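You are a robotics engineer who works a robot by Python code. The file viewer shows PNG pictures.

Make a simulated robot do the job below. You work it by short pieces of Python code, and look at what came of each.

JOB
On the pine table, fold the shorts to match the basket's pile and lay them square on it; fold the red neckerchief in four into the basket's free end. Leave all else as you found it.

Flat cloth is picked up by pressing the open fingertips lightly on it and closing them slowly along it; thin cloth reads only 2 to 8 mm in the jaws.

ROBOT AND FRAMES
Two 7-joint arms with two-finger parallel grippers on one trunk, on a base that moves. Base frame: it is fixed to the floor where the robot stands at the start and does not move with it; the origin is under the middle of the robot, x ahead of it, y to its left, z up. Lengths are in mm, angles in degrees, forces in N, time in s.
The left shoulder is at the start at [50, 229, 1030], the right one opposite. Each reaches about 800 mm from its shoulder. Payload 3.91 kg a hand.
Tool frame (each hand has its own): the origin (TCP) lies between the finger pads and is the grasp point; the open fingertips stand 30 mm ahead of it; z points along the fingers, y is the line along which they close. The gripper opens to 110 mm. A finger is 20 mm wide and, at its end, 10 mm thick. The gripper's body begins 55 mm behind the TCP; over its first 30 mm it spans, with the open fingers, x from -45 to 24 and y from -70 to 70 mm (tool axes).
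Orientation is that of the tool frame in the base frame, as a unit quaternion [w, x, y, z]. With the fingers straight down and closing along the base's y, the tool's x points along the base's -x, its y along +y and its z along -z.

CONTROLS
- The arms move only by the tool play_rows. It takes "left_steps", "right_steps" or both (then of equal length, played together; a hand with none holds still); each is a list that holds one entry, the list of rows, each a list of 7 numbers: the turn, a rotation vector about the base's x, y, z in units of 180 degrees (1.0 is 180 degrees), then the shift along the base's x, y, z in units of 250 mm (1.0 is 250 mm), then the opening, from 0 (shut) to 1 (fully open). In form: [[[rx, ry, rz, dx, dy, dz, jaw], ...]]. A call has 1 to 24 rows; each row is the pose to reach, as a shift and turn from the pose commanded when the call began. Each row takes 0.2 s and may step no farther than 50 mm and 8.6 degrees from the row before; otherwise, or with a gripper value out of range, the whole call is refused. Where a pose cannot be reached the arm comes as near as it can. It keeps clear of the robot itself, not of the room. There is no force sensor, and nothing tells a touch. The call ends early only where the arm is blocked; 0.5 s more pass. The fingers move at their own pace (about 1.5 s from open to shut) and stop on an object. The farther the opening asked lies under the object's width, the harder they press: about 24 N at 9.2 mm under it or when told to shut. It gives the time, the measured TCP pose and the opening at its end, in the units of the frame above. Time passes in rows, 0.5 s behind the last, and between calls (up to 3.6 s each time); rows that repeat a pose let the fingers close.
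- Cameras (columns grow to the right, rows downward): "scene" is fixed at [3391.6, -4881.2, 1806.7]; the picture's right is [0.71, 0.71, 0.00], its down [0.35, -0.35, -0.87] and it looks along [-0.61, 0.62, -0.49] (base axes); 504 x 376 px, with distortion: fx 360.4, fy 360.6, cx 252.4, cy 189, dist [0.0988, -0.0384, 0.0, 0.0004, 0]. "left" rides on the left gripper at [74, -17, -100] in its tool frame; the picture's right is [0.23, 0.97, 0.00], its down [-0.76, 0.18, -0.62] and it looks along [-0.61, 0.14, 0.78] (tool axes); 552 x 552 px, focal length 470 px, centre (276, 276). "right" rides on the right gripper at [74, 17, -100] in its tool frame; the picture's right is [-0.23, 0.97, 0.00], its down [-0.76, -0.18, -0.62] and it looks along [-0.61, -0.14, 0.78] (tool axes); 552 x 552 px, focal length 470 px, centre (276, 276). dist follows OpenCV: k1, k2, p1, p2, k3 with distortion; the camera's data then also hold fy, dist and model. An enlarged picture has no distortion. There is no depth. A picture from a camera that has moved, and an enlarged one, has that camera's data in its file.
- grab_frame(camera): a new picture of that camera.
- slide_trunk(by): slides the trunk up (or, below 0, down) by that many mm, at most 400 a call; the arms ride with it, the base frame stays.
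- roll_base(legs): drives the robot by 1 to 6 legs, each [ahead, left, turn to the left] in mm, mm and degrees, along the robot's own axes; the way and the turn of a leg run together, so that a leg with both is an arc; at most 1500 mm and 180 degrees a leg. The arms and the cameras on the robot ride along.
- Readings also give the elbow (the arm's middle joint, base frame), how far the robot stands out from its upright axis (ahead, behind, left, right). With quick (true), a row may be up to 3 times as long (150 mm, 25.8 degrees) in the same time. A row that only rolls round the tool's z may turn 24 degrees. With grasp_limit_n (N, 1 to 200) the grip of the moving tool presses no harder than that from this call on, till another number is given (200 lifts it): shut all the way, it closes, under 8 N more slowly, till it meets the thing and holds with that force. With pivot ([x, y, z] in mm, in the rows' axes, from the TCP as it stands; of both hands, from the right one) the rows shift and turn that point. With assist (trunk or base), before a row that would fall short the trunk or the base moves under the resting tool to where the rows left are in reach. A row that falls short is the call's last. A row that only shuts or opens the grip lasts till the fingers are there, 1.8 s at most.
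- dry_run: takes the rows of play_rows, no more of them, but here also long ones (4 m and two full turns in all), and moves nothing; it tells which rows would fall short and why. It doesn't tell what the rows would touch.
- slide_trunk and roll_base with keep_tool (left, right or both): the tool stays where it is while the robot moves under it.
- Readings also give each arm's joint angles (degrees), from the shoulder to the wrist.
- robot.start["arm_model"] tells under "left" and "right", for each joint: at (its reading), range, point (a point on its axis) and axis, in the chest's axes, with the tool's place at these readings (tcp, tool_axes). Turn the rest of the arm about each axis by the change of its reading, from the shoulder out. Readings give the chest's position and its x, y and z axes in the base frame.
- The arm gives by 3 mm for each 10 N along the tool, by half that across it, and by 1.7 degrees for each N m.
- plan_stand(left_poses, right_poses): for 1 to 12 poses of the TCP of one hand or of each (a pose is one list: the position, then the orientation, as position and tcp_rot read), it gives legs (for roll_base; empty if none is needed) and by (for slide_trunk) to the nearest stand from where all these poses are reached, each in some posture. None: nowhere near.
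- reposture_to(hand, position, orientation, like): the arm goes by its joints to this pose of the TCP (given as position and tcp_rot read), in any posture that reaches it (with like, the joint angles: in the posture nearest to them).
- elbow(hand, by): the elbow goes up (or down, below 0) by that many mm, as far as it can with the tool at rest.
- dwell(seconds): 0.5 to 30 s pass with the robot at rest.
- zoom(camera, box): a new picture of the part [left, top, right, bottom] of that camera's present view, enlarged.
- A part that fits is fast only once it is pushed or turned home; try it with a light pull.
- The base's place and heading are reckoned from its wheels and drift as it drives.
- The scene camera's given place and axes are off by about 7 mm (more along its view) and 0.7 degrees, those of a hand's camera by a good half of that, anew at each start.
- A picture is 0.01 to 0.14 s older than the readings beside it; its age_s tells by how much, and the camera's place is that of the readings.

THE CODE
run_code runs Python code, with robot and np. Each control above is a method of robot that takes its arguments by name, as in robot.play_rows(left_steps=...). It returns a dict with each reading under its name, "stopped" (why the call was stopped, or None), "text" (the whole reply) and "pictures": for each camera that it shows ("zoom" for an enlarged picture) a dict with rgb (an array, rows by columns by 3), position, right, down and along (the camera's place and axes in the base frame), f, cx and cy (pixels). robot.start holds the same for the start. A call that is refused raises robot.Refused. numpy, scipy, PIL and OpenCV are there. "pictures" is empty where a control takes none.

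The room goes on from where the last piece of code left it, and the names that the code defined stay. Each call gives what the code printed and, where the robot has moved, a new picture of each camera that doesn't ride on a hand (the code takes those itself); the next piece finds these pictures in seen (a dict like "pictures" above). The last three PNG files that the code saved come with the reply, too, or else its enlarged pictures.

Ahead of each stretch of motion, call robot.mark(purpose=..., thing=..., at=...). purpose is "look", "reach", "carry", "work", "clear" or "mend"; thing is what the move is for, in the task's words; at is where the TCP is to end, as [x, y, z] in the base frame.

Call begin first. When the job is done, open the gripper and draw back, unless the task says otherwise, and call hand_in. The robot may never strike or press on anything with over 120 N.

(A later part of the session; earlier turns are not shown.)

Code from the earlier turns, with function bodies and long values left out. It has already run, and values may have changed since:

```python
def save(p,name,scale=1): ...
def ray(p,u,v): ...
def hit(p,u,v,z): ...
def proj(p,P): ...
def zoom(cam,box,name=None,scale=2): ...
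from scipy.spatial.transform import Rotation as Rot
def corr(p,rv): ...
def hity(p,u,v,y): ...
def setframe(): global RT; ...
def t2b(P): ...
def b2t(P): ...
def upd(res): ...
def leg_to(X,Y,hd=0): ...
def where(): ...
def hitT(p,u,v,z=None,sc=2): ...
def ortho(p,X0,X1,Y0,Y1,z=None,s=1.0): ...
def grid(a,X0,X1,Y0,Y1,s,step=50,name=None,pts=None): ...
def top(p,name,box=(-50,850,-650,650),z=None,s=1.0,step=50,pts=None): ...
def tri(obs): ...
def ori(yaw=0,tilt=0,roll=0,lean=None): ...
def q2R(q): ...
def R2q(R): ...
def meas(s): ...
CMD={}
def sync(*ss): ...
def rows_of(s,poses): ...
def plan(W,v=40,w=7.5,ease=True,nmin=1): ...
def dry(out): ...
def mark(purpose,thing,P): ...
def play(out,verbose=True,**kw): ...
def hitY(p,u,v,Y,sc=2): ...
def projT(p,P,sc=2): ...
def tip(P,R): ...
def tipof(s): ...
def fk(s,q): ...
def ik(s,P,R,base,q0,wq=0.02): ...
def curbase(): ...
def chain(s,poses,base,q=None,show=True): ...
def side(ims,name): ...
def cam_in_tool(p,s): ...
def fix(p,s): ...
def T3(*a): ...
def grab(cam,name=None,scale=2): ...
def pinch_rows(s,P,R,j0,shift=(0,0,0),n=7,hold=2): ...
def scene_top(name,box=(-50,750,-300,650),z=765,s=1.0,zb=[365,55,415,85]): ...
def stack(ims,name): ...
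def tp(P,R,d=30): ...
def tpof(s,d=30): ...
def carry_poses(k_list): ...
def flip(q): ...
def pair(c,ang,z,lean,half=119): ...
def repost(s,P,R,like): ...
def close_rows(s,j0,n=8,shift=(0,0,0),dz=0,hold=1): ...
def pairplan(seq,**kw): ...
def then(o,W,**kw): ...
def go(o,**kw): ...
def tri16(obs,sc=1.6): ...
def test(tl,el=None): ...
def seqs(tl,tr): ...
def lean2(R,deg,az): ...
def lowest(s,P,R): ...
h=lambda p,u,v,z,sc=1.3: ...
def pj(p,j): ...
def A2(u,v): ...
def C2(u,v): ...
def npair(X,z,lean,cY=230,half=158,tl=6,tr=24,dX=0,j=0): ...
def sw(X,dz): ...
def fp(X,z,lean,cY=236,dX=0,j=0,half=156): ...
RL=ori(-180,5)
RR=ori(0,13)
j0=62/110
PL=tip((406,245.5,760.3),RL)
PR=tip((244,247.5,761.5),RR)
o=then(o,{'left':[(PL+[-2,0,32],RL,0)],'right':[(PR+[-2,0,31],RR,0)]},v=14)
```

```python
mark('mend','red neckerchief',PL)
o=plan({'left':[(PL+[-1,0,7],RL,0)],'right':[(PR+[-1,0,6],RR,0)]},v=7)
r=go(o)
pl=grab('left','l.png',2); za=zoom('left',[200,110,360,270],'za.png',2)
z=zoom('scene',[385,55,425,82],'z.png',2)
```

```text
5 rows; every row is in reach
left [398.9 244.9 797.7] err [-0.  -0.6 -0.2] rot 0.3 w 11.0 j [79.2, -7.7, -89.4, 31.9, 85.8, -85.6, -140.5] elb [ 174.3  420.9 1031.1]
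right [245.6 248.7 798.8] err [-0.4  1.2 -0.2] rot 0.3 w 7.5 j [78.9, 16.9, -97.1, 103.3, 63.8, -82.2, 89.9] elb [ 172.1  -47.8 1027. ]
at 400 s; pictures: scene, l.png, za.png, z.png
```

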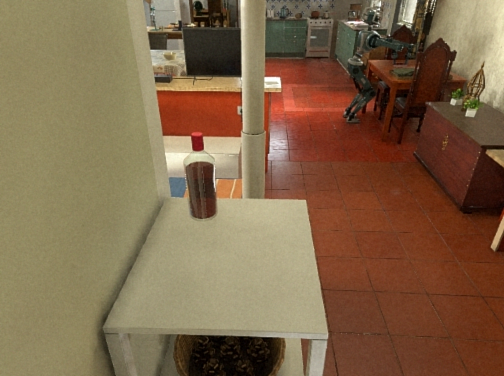

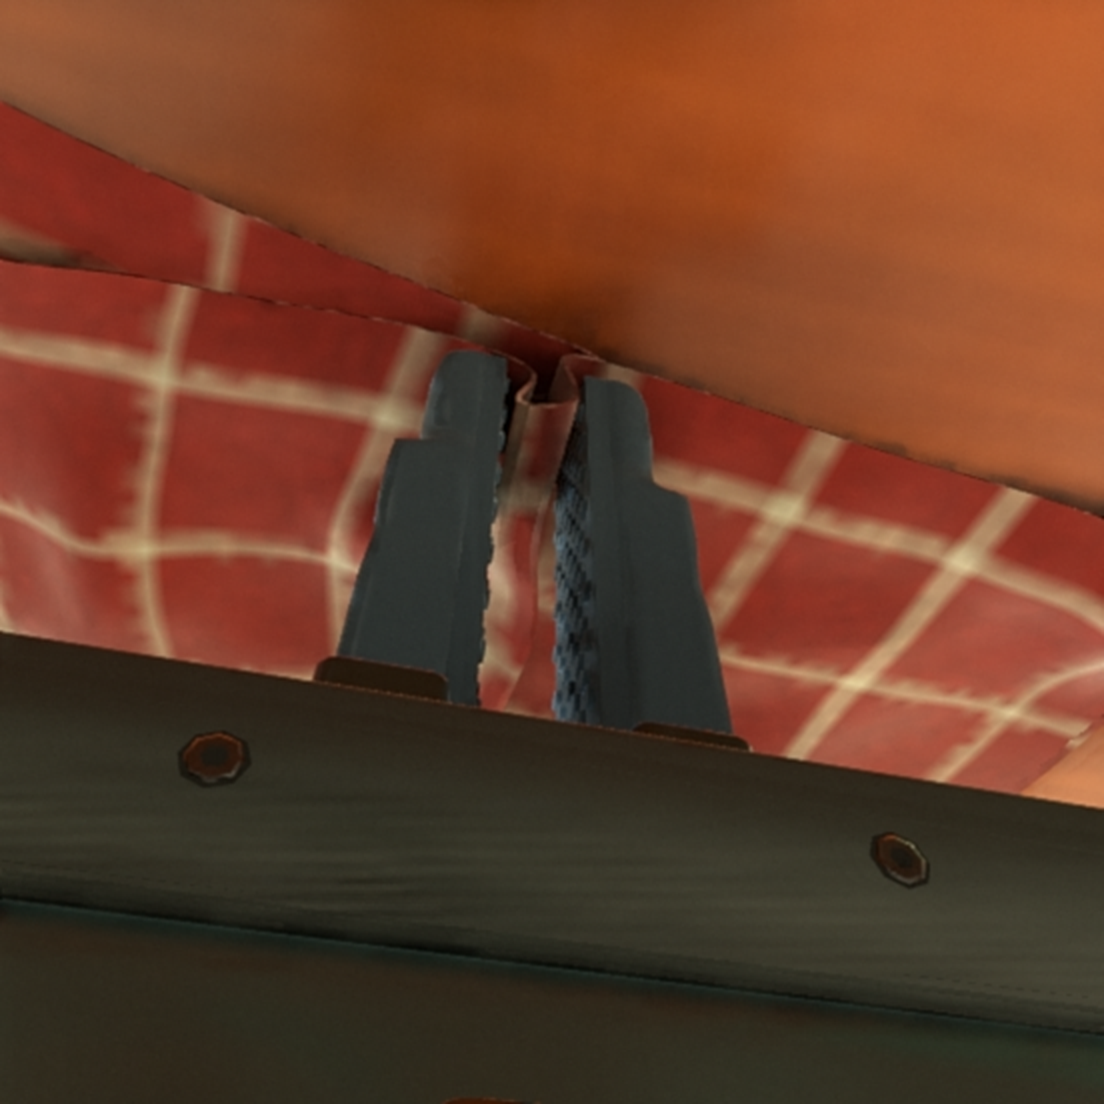

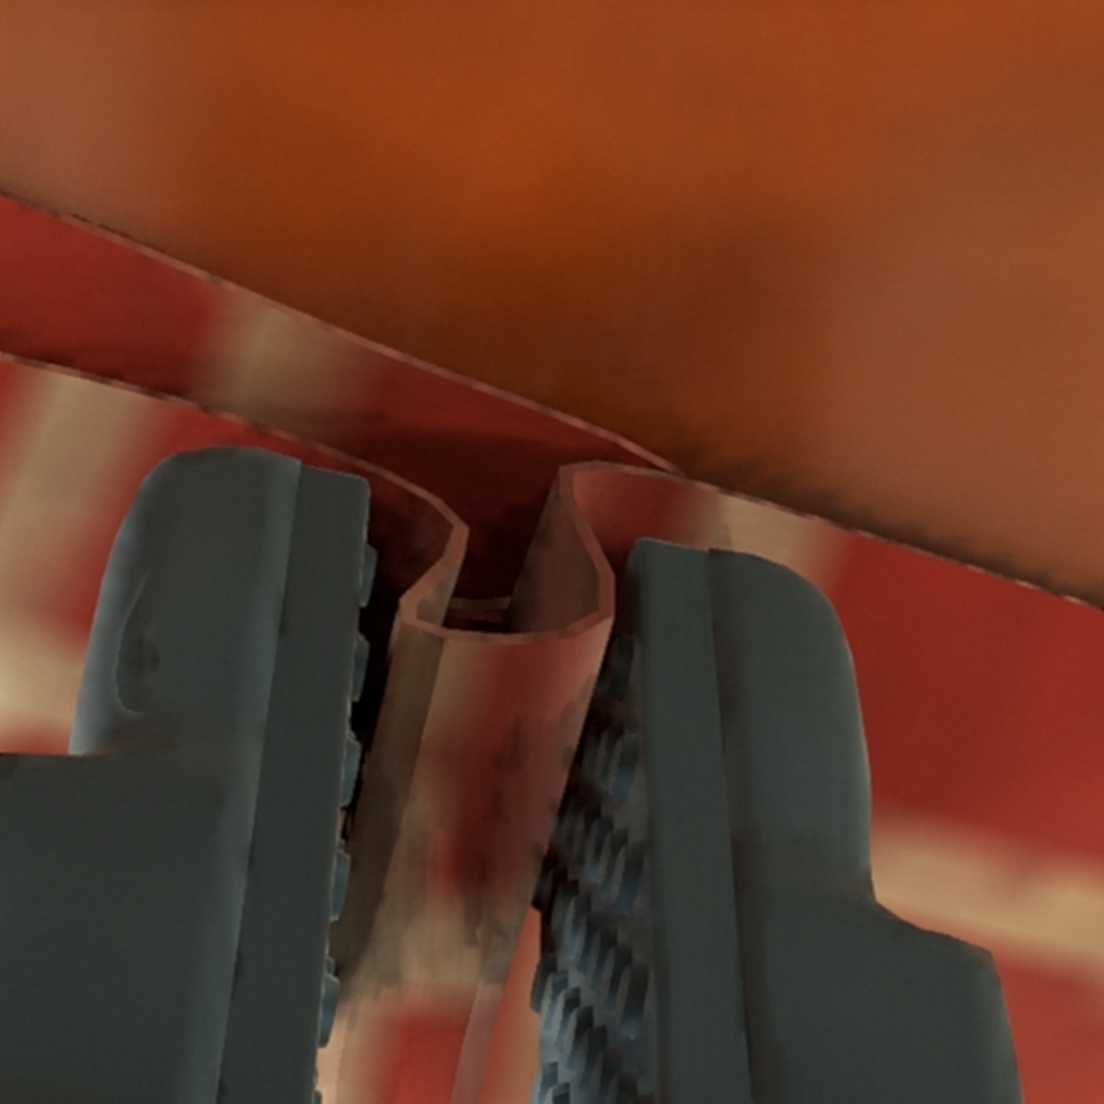

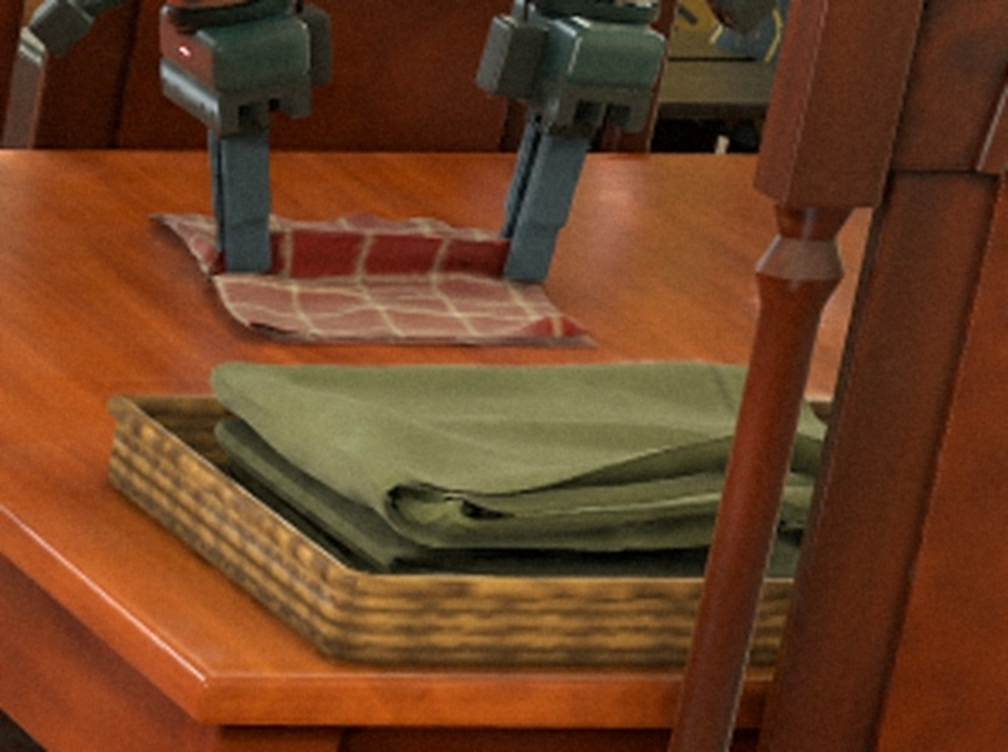

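```python
P0=PL+[-1,0,0]
def row(dy,dz,w): return (P0+[0,dy,dz],RL,w/110)
rows=[row(2,7.5,22),row(4,7.5,35),row(6,7,48),row(6,4,48),row(6,0.5,48),row(6,0,48)]
rows+=[row(6,-0.1*k,48+46*k/7) for k in range(1,8)]+[row(6,-0.5,94)]
r=go({'left':rows})
pl=grab('left','l.png',2); pr=grab('right','r.png',2)
```

```text
14 rows; every row is in reach
left [399.5 251.2 793. ] err [ 0.6 -0.3  2.6] rot 0.4 w 94.0 j [78.7, -7.0, -89.3, 32.1, 85.1, -85.5, -140.8] elb [ 175.3  424.6 1028. ]
at 403 s; pictures: scene, l.png, r.png
```

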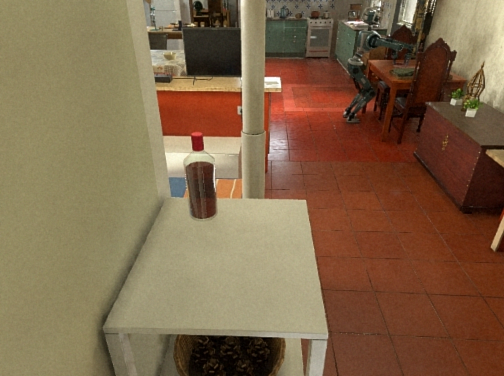

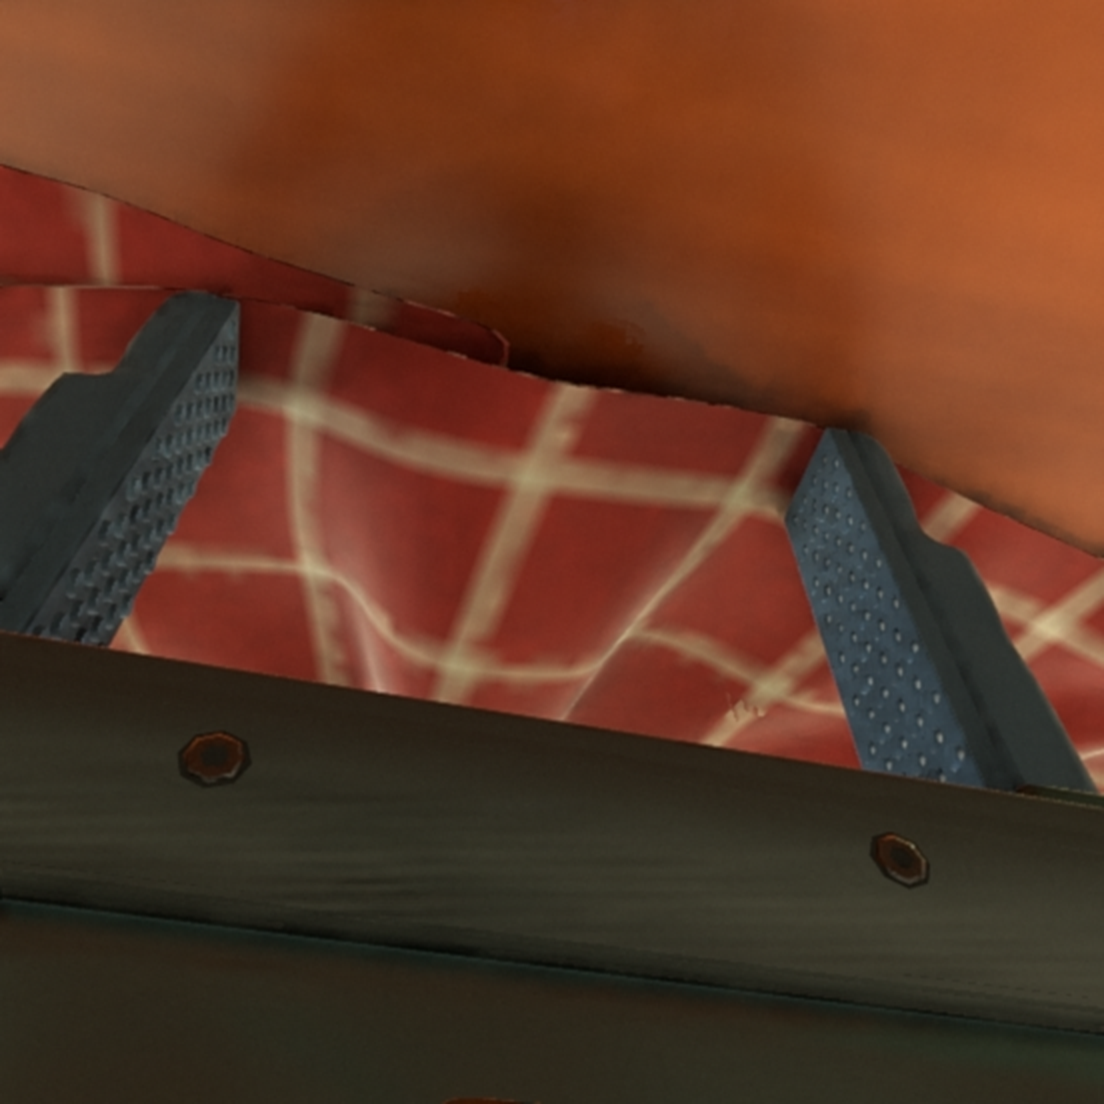

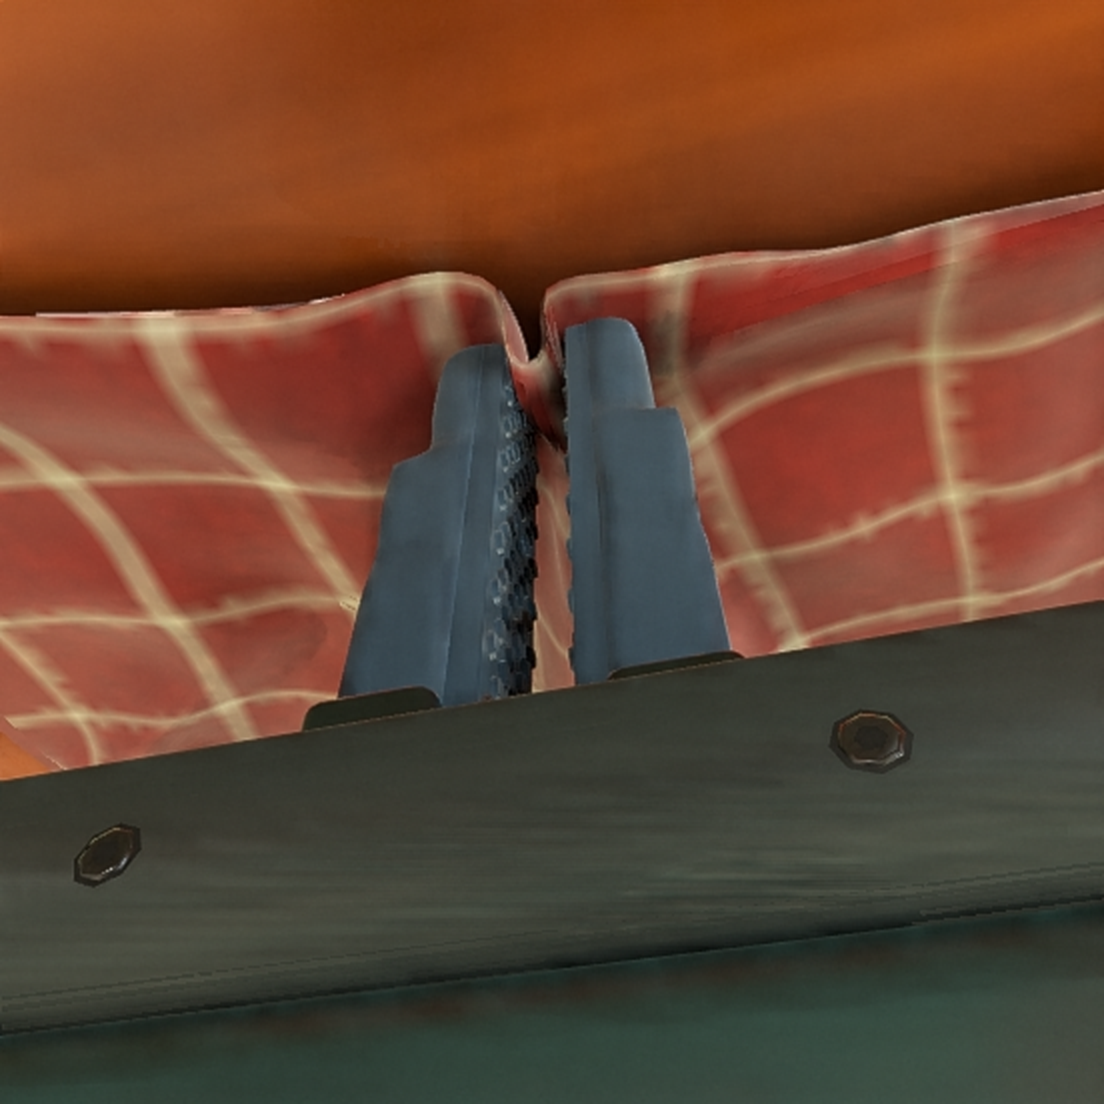

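```python
P0=PL+[-3,0,0]
rows=[row(6.5,5,94),row(7.5,9,84),row(9.5,9,73),row(11,7,66),row(11,3,66),row(11,-0.2,66),row(11,-0.5,66)]
rows+=[row(11,-0.5-0.1*k,66-42*k/7) for k in range(1,8)]
r=go({'left':rows})
pl=grab('left','l.png',2); za=zoom('left',[200,110,360,270],'za.png',2)
```

```text
14 rows; every row is in reach
left [397.2 256.6 793.2] err [0.3 0.1 3.5] rot 0.4 w 24.5 j [79.6, -4.8, -92.1, 35.8, 87.8, -84.5, -139.0] elb [ 177.6  435.8 1031.9]
at 408 s; pictures: scene, l.png, za.png
```

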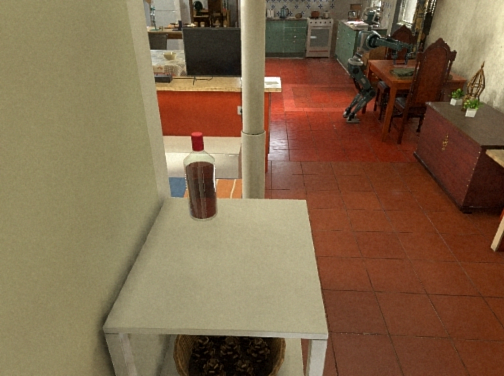

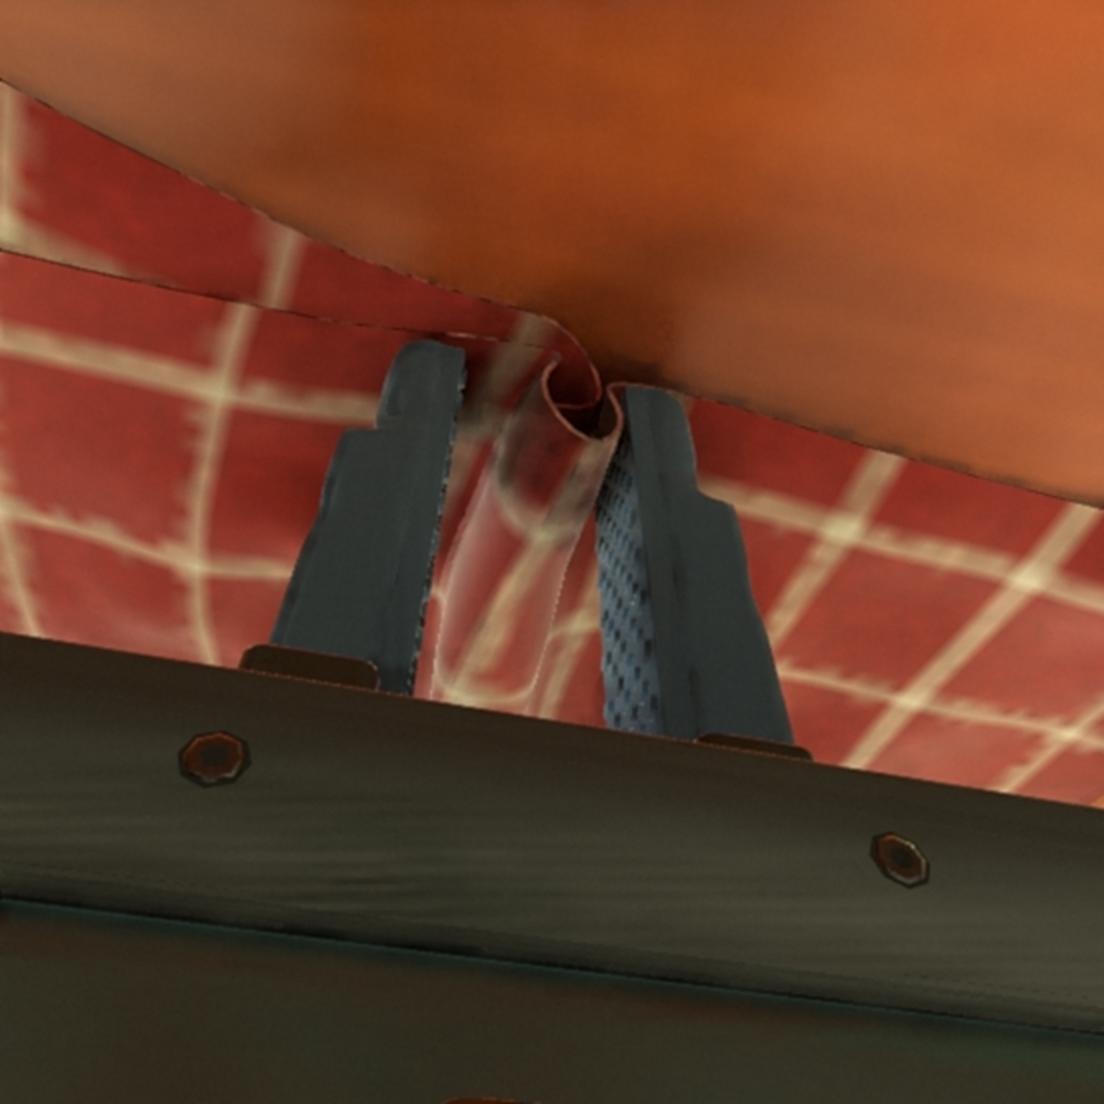

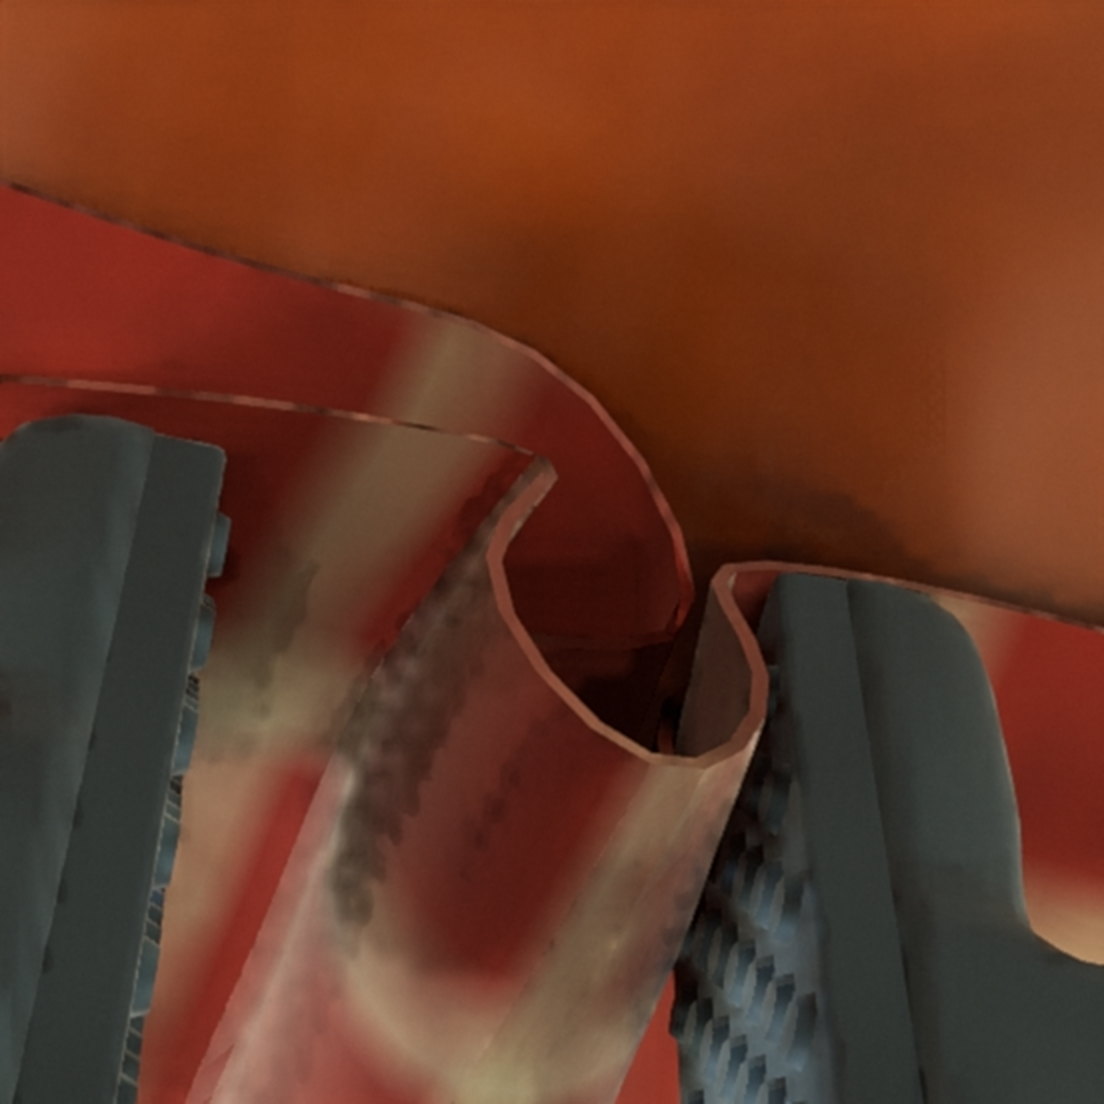

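```python
rows=[row(11,-1.2+0.1*k,24-24*k/4) for k in range(1,5)]+[row(11,-0.3,0),row(11,0.3,0)]
r=go({'left':rows})
pl=grab('left','l.png',2); za=zoom('left',[200,110,360,270],'za.png',2)
```

```text
6 rows; every row is in reach
left [397.2 255.4 793.9] err [ 0.3 -1.1  2.7] rot 0.2 w 3.8 j [79.5, -5.1, -91.8, 35.2, 88.0, -84.8, -139.7] elb [ 176.9  433.8 1030.9]
at 415 s; pictures: scene, l.png, za.png
```

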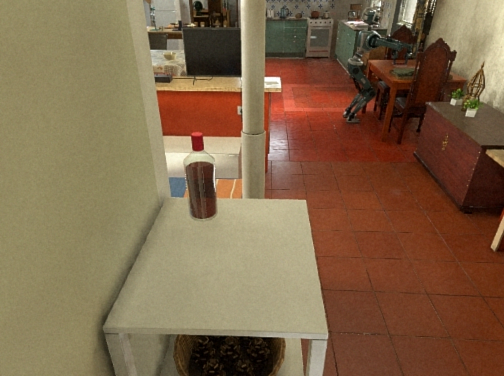

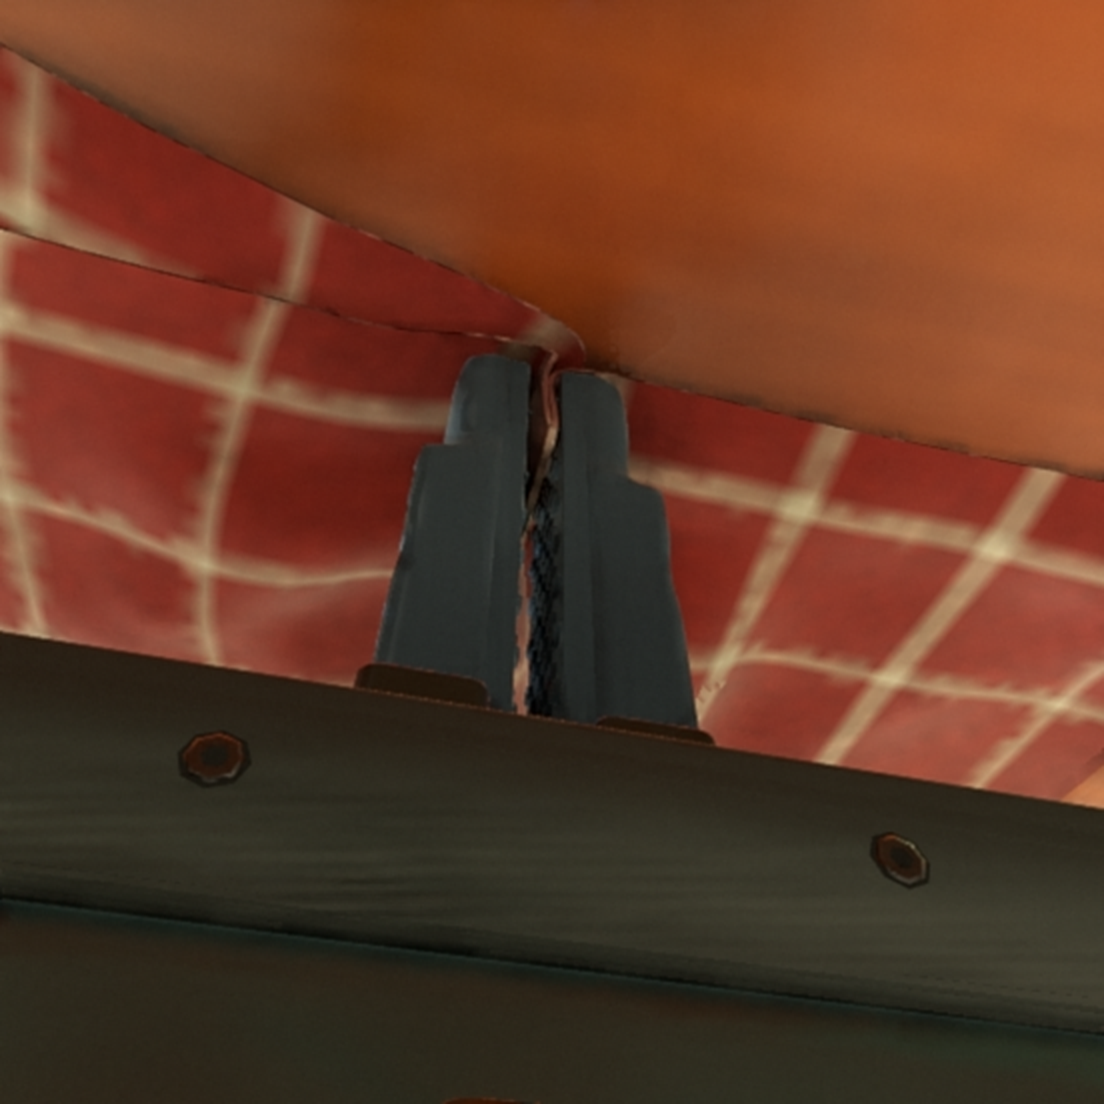

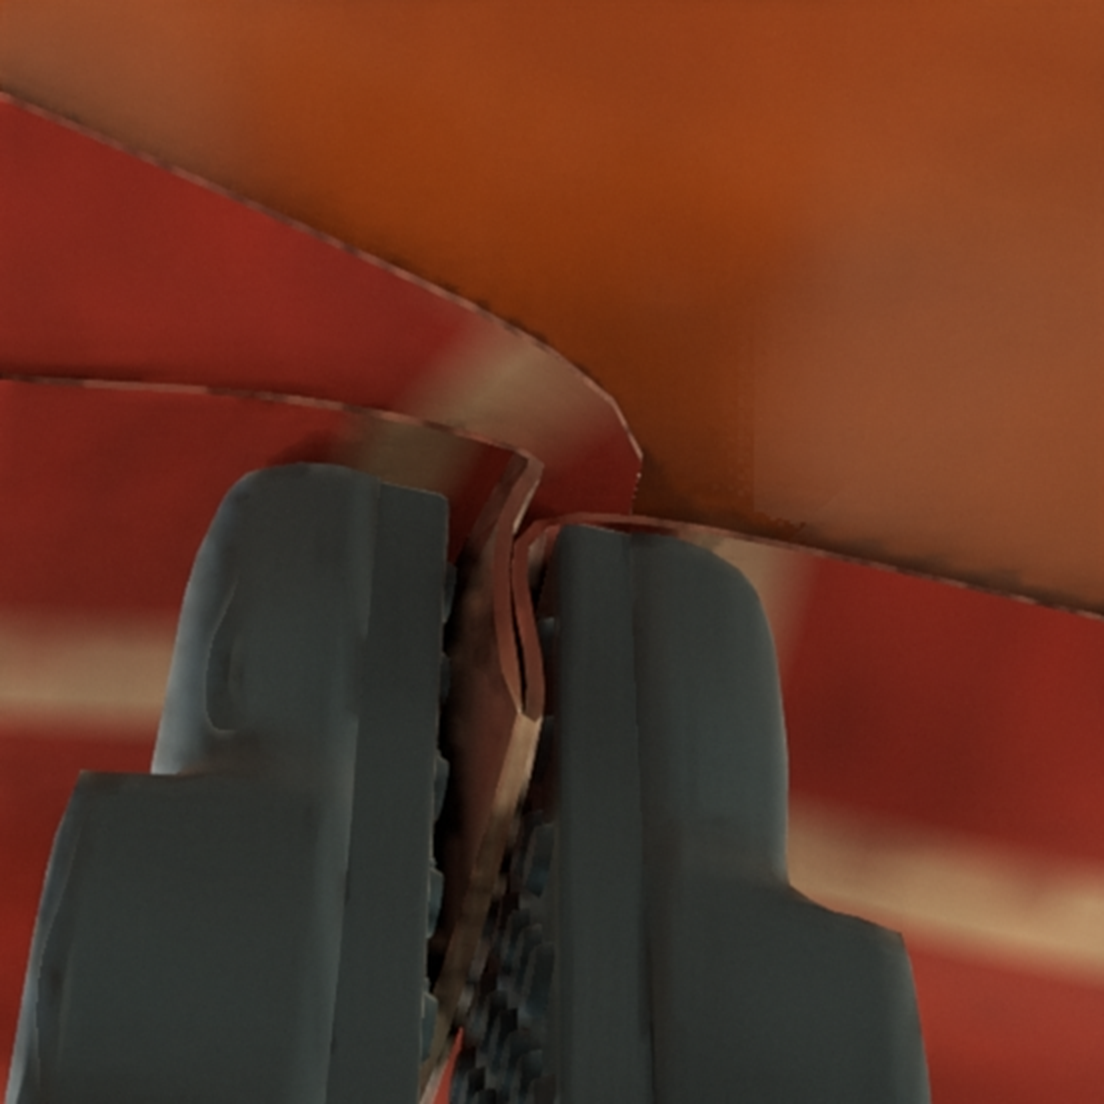

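```python
mark('work','red neckerchief',PL+[0,10,45])
o=plan({'left':[(PL+[-4,9,44],RL,0)],'right':[(PR+[-1,3,50],RR,0)]},v=14)
r=go(o)
pl=grab('left','l.png',2); za=zoom('left',[200,90,380,270],'za.png',2)
z=zoom('scene',[390,55,420,77],'z.png',2)
```

```text
5 rows; every row is in reach
left [396.3 254.1 834.3] err [ 0.4 -0.4 -0.6] rot 0.2 w 3.5 j [83.0, -3.3, -89.6, 39.8, 88.4, -88.8, -137.1] elb [ 181.8  444.5 1051. ]
right [246.  251.  842.5] err [-0.   0.5 -0.5] rot 0.3 w 7.5 j [83.3, 17.0, -94.0, 105.2, 69.0, -85.7, 89.9] elb [ 176.2  -47.8 1051.1]
at 416 s; pictures: scene, l.png, za.png, z.png
```

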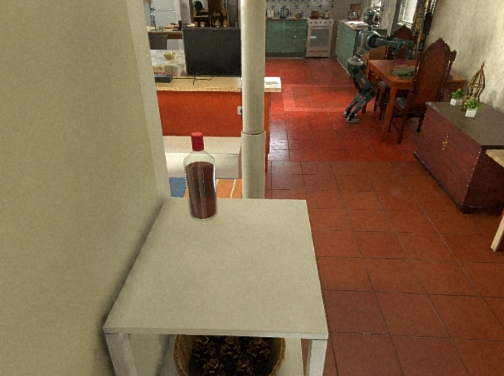

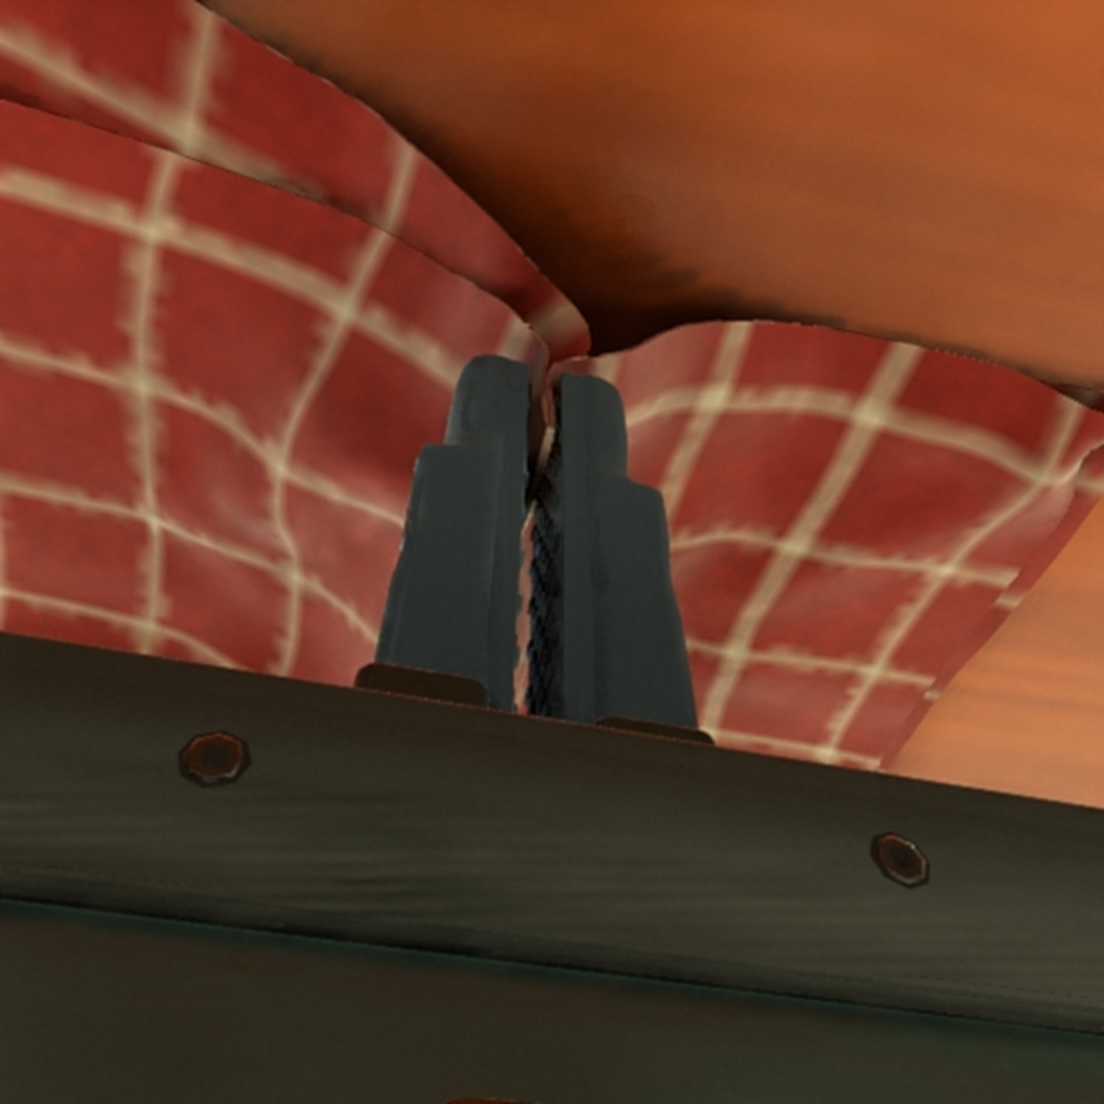

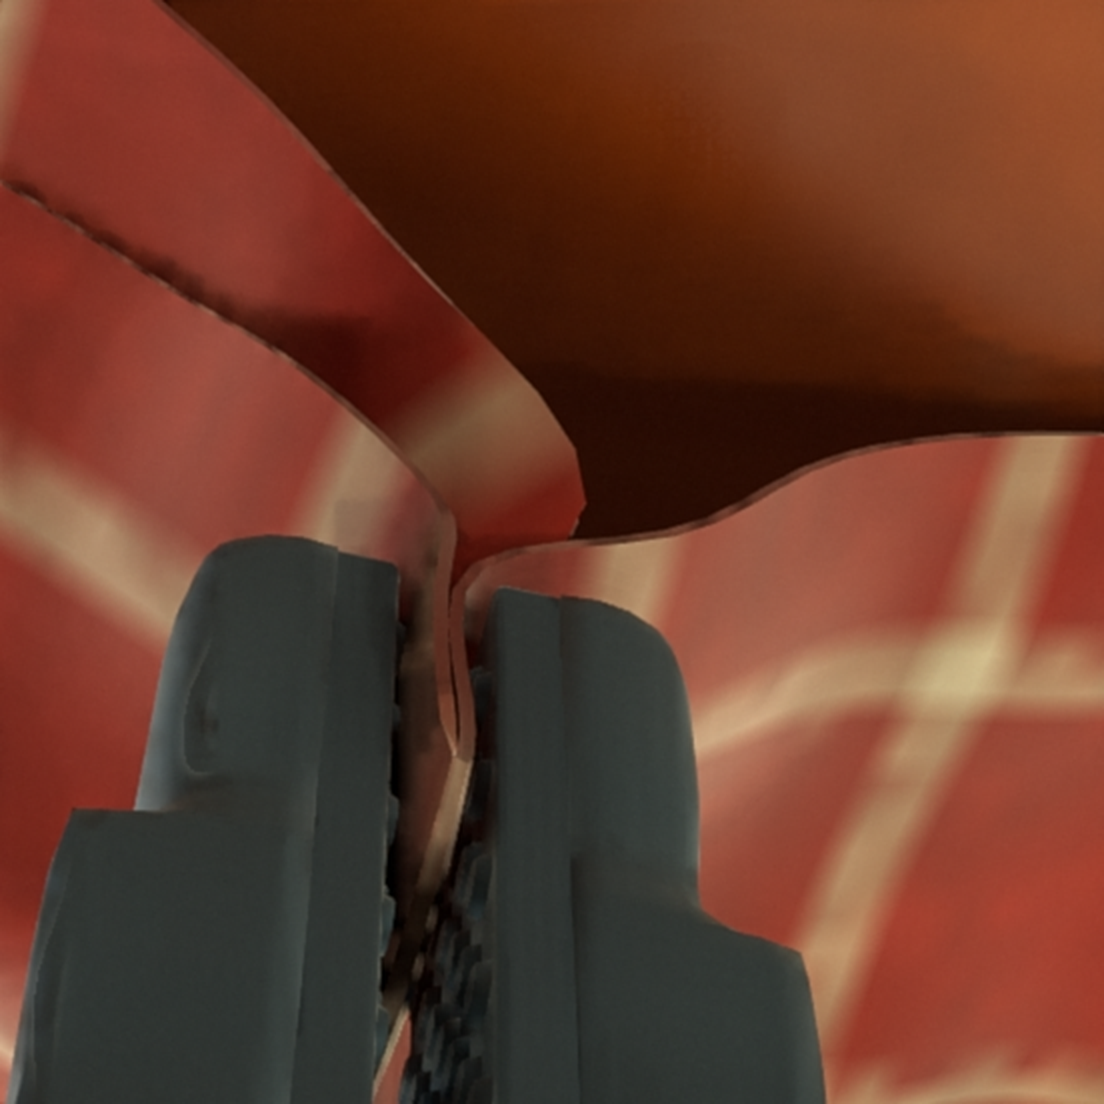

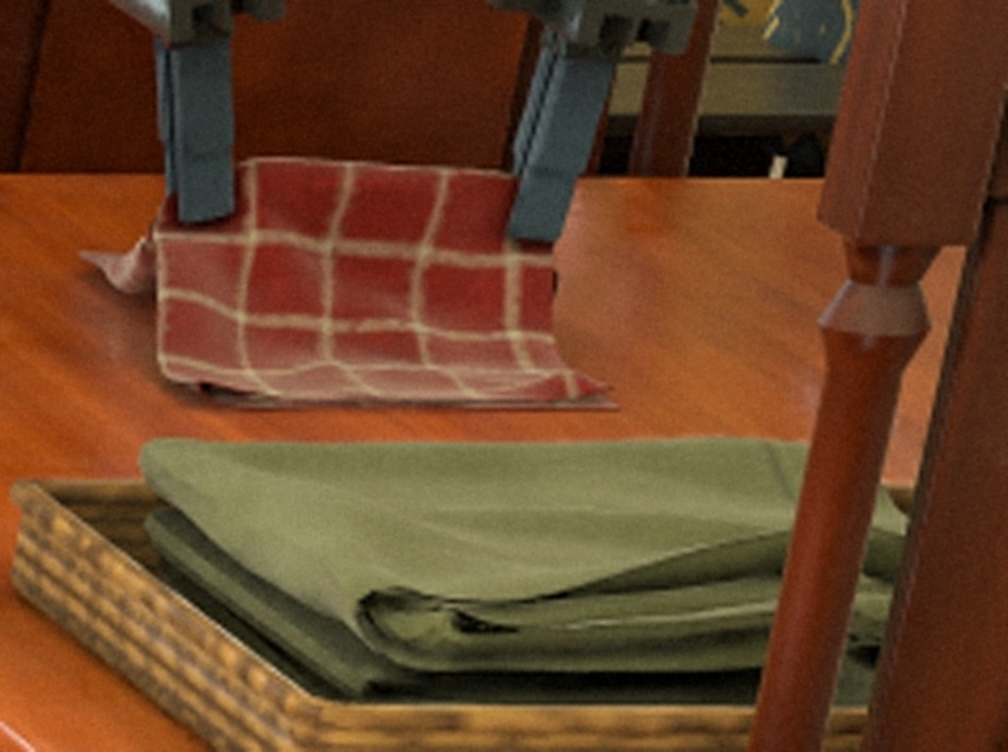

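```python
print(tpof('left'),tpof('right'))
def kp(c,ang,z,lean,half=71.5,tl=7,tr=9,j=0):
    u=np.array([np.cos(np.radians(ang)),np.sin(np.radians(ang)),0]); C=np.array([c[0],c[1],z]); ln=(lean,ang-90)
    A=ori(-180+ang,tl,lean=ln); Bq=ori(ang,tr,lean=ln)
    return (tp(C+u*half,A)+4*A.as_matrix()[:,2],A,j),(tp(C-u*half,Bq)-4*Bq.as_matrix()[:,2],Bq,j)
b=curbase()
seq0=[kp((320,250),5,880,0,tl=5,tr=12),kp((305,240),40,960,4),kp((300,215),90,1010,15)]
qs={s:chain(s,[p[i] for p in seq0],b) for i,s in enumerate(('left','right'))}
def clear(q,B,post=(165,-700)):
    pts=np.array(fk('right',q)[2])+[B[0],B[1],B[3]]
    best=1e9
    for a,c in ((pts[1],pts[3]),(pts[3],pts[5])):
        for t in np.linspace(0,1,21): best=min(best,np.linalg.norm((a+(c-a)*t)[:2]-post))
    return best
cYk=-365
lay=[kp((470,cYk),90,1005,40),kp((590,cYk),90,985,62),kp((610,cYk),90,940,68),kp((592,cYk),90,912,64),kp((530,cYk),90,868,48),kp((475,cYk),90,818,34),kp((447,cYk),90,793,27),kp((420,cYk),90,815,20),kp((400,cYk),90,900,15)]
for Bx in (-180,-210,-240):
  for By in (-230,-280,-330):
    B=(Bx,By,0,b[3]); out=[]
    for i,s in enumerate(('left','right')):
        q=qs[s]; e=[];cl=[]; j4=[]
        for p in lay:
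            q,ep,er,el=ik(s,p[i][0],p[i][1],B,q); e.append(ep); j4.append(q[3])
            if s=='right': cl.append(clear(q,B))
        out.append((round(max(e),1),round(min(j4)),np.round(cl)))
    print(B[:2],out)
```

```text
[393.8 254.1 804.4] [252.8 251.  813.3]
left [393.5 256.4 905.9] q [  89.   -1.  -87.   45.   91.  -95. -129.] err 0.0 0.0 elb [ 186.3  458.7 1086.1]
left [361.  289.4 985.7] q [ 95.  14. -81.  68.  97. -96. -85.] err 0.0 0.0 elb [ 180.4  540.4 1116.7]
left [ 293.3  289.7 1034.9] q [100.  24. -78.  99.  89. -94. -15.] err 0.0 0.0 elb [ 162.6  591.8 1140.2]
right [241.7 243.2 913.3] q [ 90.  19. -88. 108.  78. -91.  83.] err 0.0 0.0 elb [ 174.8  -59.5 1087.1]
right [244.6 192.4 993.5] q [ 96.  28. -79. 110.  90. -97.  41.] err 0.0 0.0 elb [ 156.  -105.5 1120. ]
right [ 291.3  138.2 1042.4] q [ 97.  38. -74. 106.  91. -94. -23.] err 0.0 0.0 elb [ 128.6 -151.9 1125.9]
(-180, -230) [(np.float64(0.0), 21, array([], dtype=float64)), (np.float64(0.0), 64, array([68., 86., 98., 91., 78., 76., 76., 73., 69.]))]
(-180, -280) [(np.float64(0.0), 40, array([], dtype=float64)), (np.float64(0.0), 63, array([39., 58., 71., 64., 49., 47., 48., 44., 40.]))]
(-180, -330) [(np.float64(0.0), 50, array([], dtype=float64)), (np.float64(0.0), 61, array([15., 38., 51., 42., 24., 23., 24., 20., 16.]))]
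(-210, -230) [(np.float64(21.2), 7, array([], dtype=float64)), (np.float64(0.0), 51, array([ 91., 117., 131., 123., 104., 100., 100.,  96.,  92.]))]
(-210, -280) [(np.float64(2.9), 8, array([], dtype=float64)), (np.float64(0.0), 50, array([ 64.,  91., 106.,  97.,  78.,  73.,  73.,  69.,  65.]))]
(-210, -330) [(np.float64(0.0), 31, array([], dtype=float64)), (np.float64(0.0), 47, array([41., 71., 87., 76., 55., 51., 51., 47., 43.]))]
(-240, -230) [(np.float64(47.2), 7, array([], dtype=float64)), (np.float64(0.0), 31, array([115., 157., 181., 164., 134., 126., 126., 121., 117.]))]
(-240, -280) [(np.float64(29.8), 7, array([], dtype=float64)), (np.float64(0.0), 30, array([ 90., 134., 159., 141., 110., 103., 102.,  97.,  93.]))]
(-240, -330) [(np.float64(15.5), 7, array([], dtype=float64)), (np.float64(0.0), 24, array([ 70., 118., 149., 126.,  91.,  83.,  82.,  77.,  73.]))]
at 416 s; pictures: none, as the robot has not moved
```

```python
cYk=-372
lay=[kp((470,cYk),90,1005,40),kp((585,cYk),90,985,62),kp((606,cYk),90,940,68),kp((590,cYk),90,912,64),kp((530,cYk),90,868,48),kp((475,cYk),90,818,34),kp((447,cYk),90,793,27),kp((420,cYk),90,815,20),kp((400,cYk),90,900,15)]
for hd in (-8,-12):
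 for Bx in (-185,-200):
  for By in (-160,-190,-220):
    B=(Bx,By,hd,b[3]); out=[]
    Rb=Rot.from_euler('z',hd,degrees=True)
    for i,s in enumerate(('left','right')):
        q=qs[s]; e=[];cl=[]; j4=[]; j2=[]
        for p in lay:
            q,ep,er,el=ik(s,p[i][0],p[i][1],B,q); e.append(ep); j4.append(q[3]); j2.append(q[1])
            if s=='right':
                pts=Rb.apply(np.array(fk('right',q)[2]))+[B[0],B[1],B[3]]
                cl.append(min(np.linalg.norm((a+(c-a)*t)[:2]-(165,-700)) for a,c in ((pts[1],pts[3]),(pts[3],pts[5])) for t in np.linspace(0,1,21)))
        out.append((round(float(max(e)),1),round(min(j4)),round(min(j2)),round(min(cl)) if cl else None))
    print(B[:3],out)
```

```text
(-185, -160, -8) [(2.4, 8, -21, None), (0.0, 45, 22, 133)]
(-185, -190, -8) [(0.0, 31, -8, None), (0.0, 47, 20, 114)]
(-185, -220, -8) [(0.0, 42, 0, None), (0.0, 49, 18, 97)]
(-200, -160, -8) [(14.0, 7, -21, None), (0.0, 36, 17, 143)]
(-200, -190, -8) [(0.1, 11, -17, None), (0.0, 38, 16, 125)]
(-200, -220, -8) [(0.0, 33, -4, None), (0.0, 40, 14, 109)]
(-185, -160, -12) [(0.0, 31, -6, None), (0.0, 35, 13, 143)]
(-185, -190, -12) [(0.0, 43, 2, None), (0.0, 37, 11, 126)]
(-185, -220, -12) [(0.0, 51, 9, None), (0.0, 39, 9, 109)]
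(-200, -160, -12) [(0.0, 14, -14, None), (0.1, 18, 4, 154)]
(-200, -190, -12) [(0.0, 34, -2, None), (0.0, 23, 4, 138)]
(-200, -220, -12) [(0.0, 44, 6, None), (0.0, 26, 3, 122)]
at 416 s; pictures: none, as the robot has not moved
```

```python
seq0=[kp((318,251),2,885,0,tl=5,tr=12),kp((310,245),25,950,3),kp((315,215),95,1028,18)]
mark('work','red neckerchief',seq0[-1][0][0])
o=pairplan(seq0,v=[22,24,26],w=7); r=go(o)
pl=grab('left','l.png',2); pr=grab('right','r.png',2)
z=zoom('scene',[385,38,425,68],'z.png',2)
```

```text
18 rows; every row is in reach
left [ 301.5  288.1 1052. ] err [ 0.9 -0.5 -0.5] rot 0.2 w 3.5 j [105.5, 23.6, -82.7, 98.1, 89.5, -91.1, -11.0] elb [ 156.   587.5 1167.9]
right [ 311.7  138.7 1059.3] err [ 0.4  1.1 -0.6] rot 0.1 w 7.5 j [98.8, 37.2, -73.6, 101.6, 90.3, -92.9, -31.3] elb [ 130.7 -148.1 1132.9]
at 421 s; pictures: scene, l.png, r.png, z.png
```

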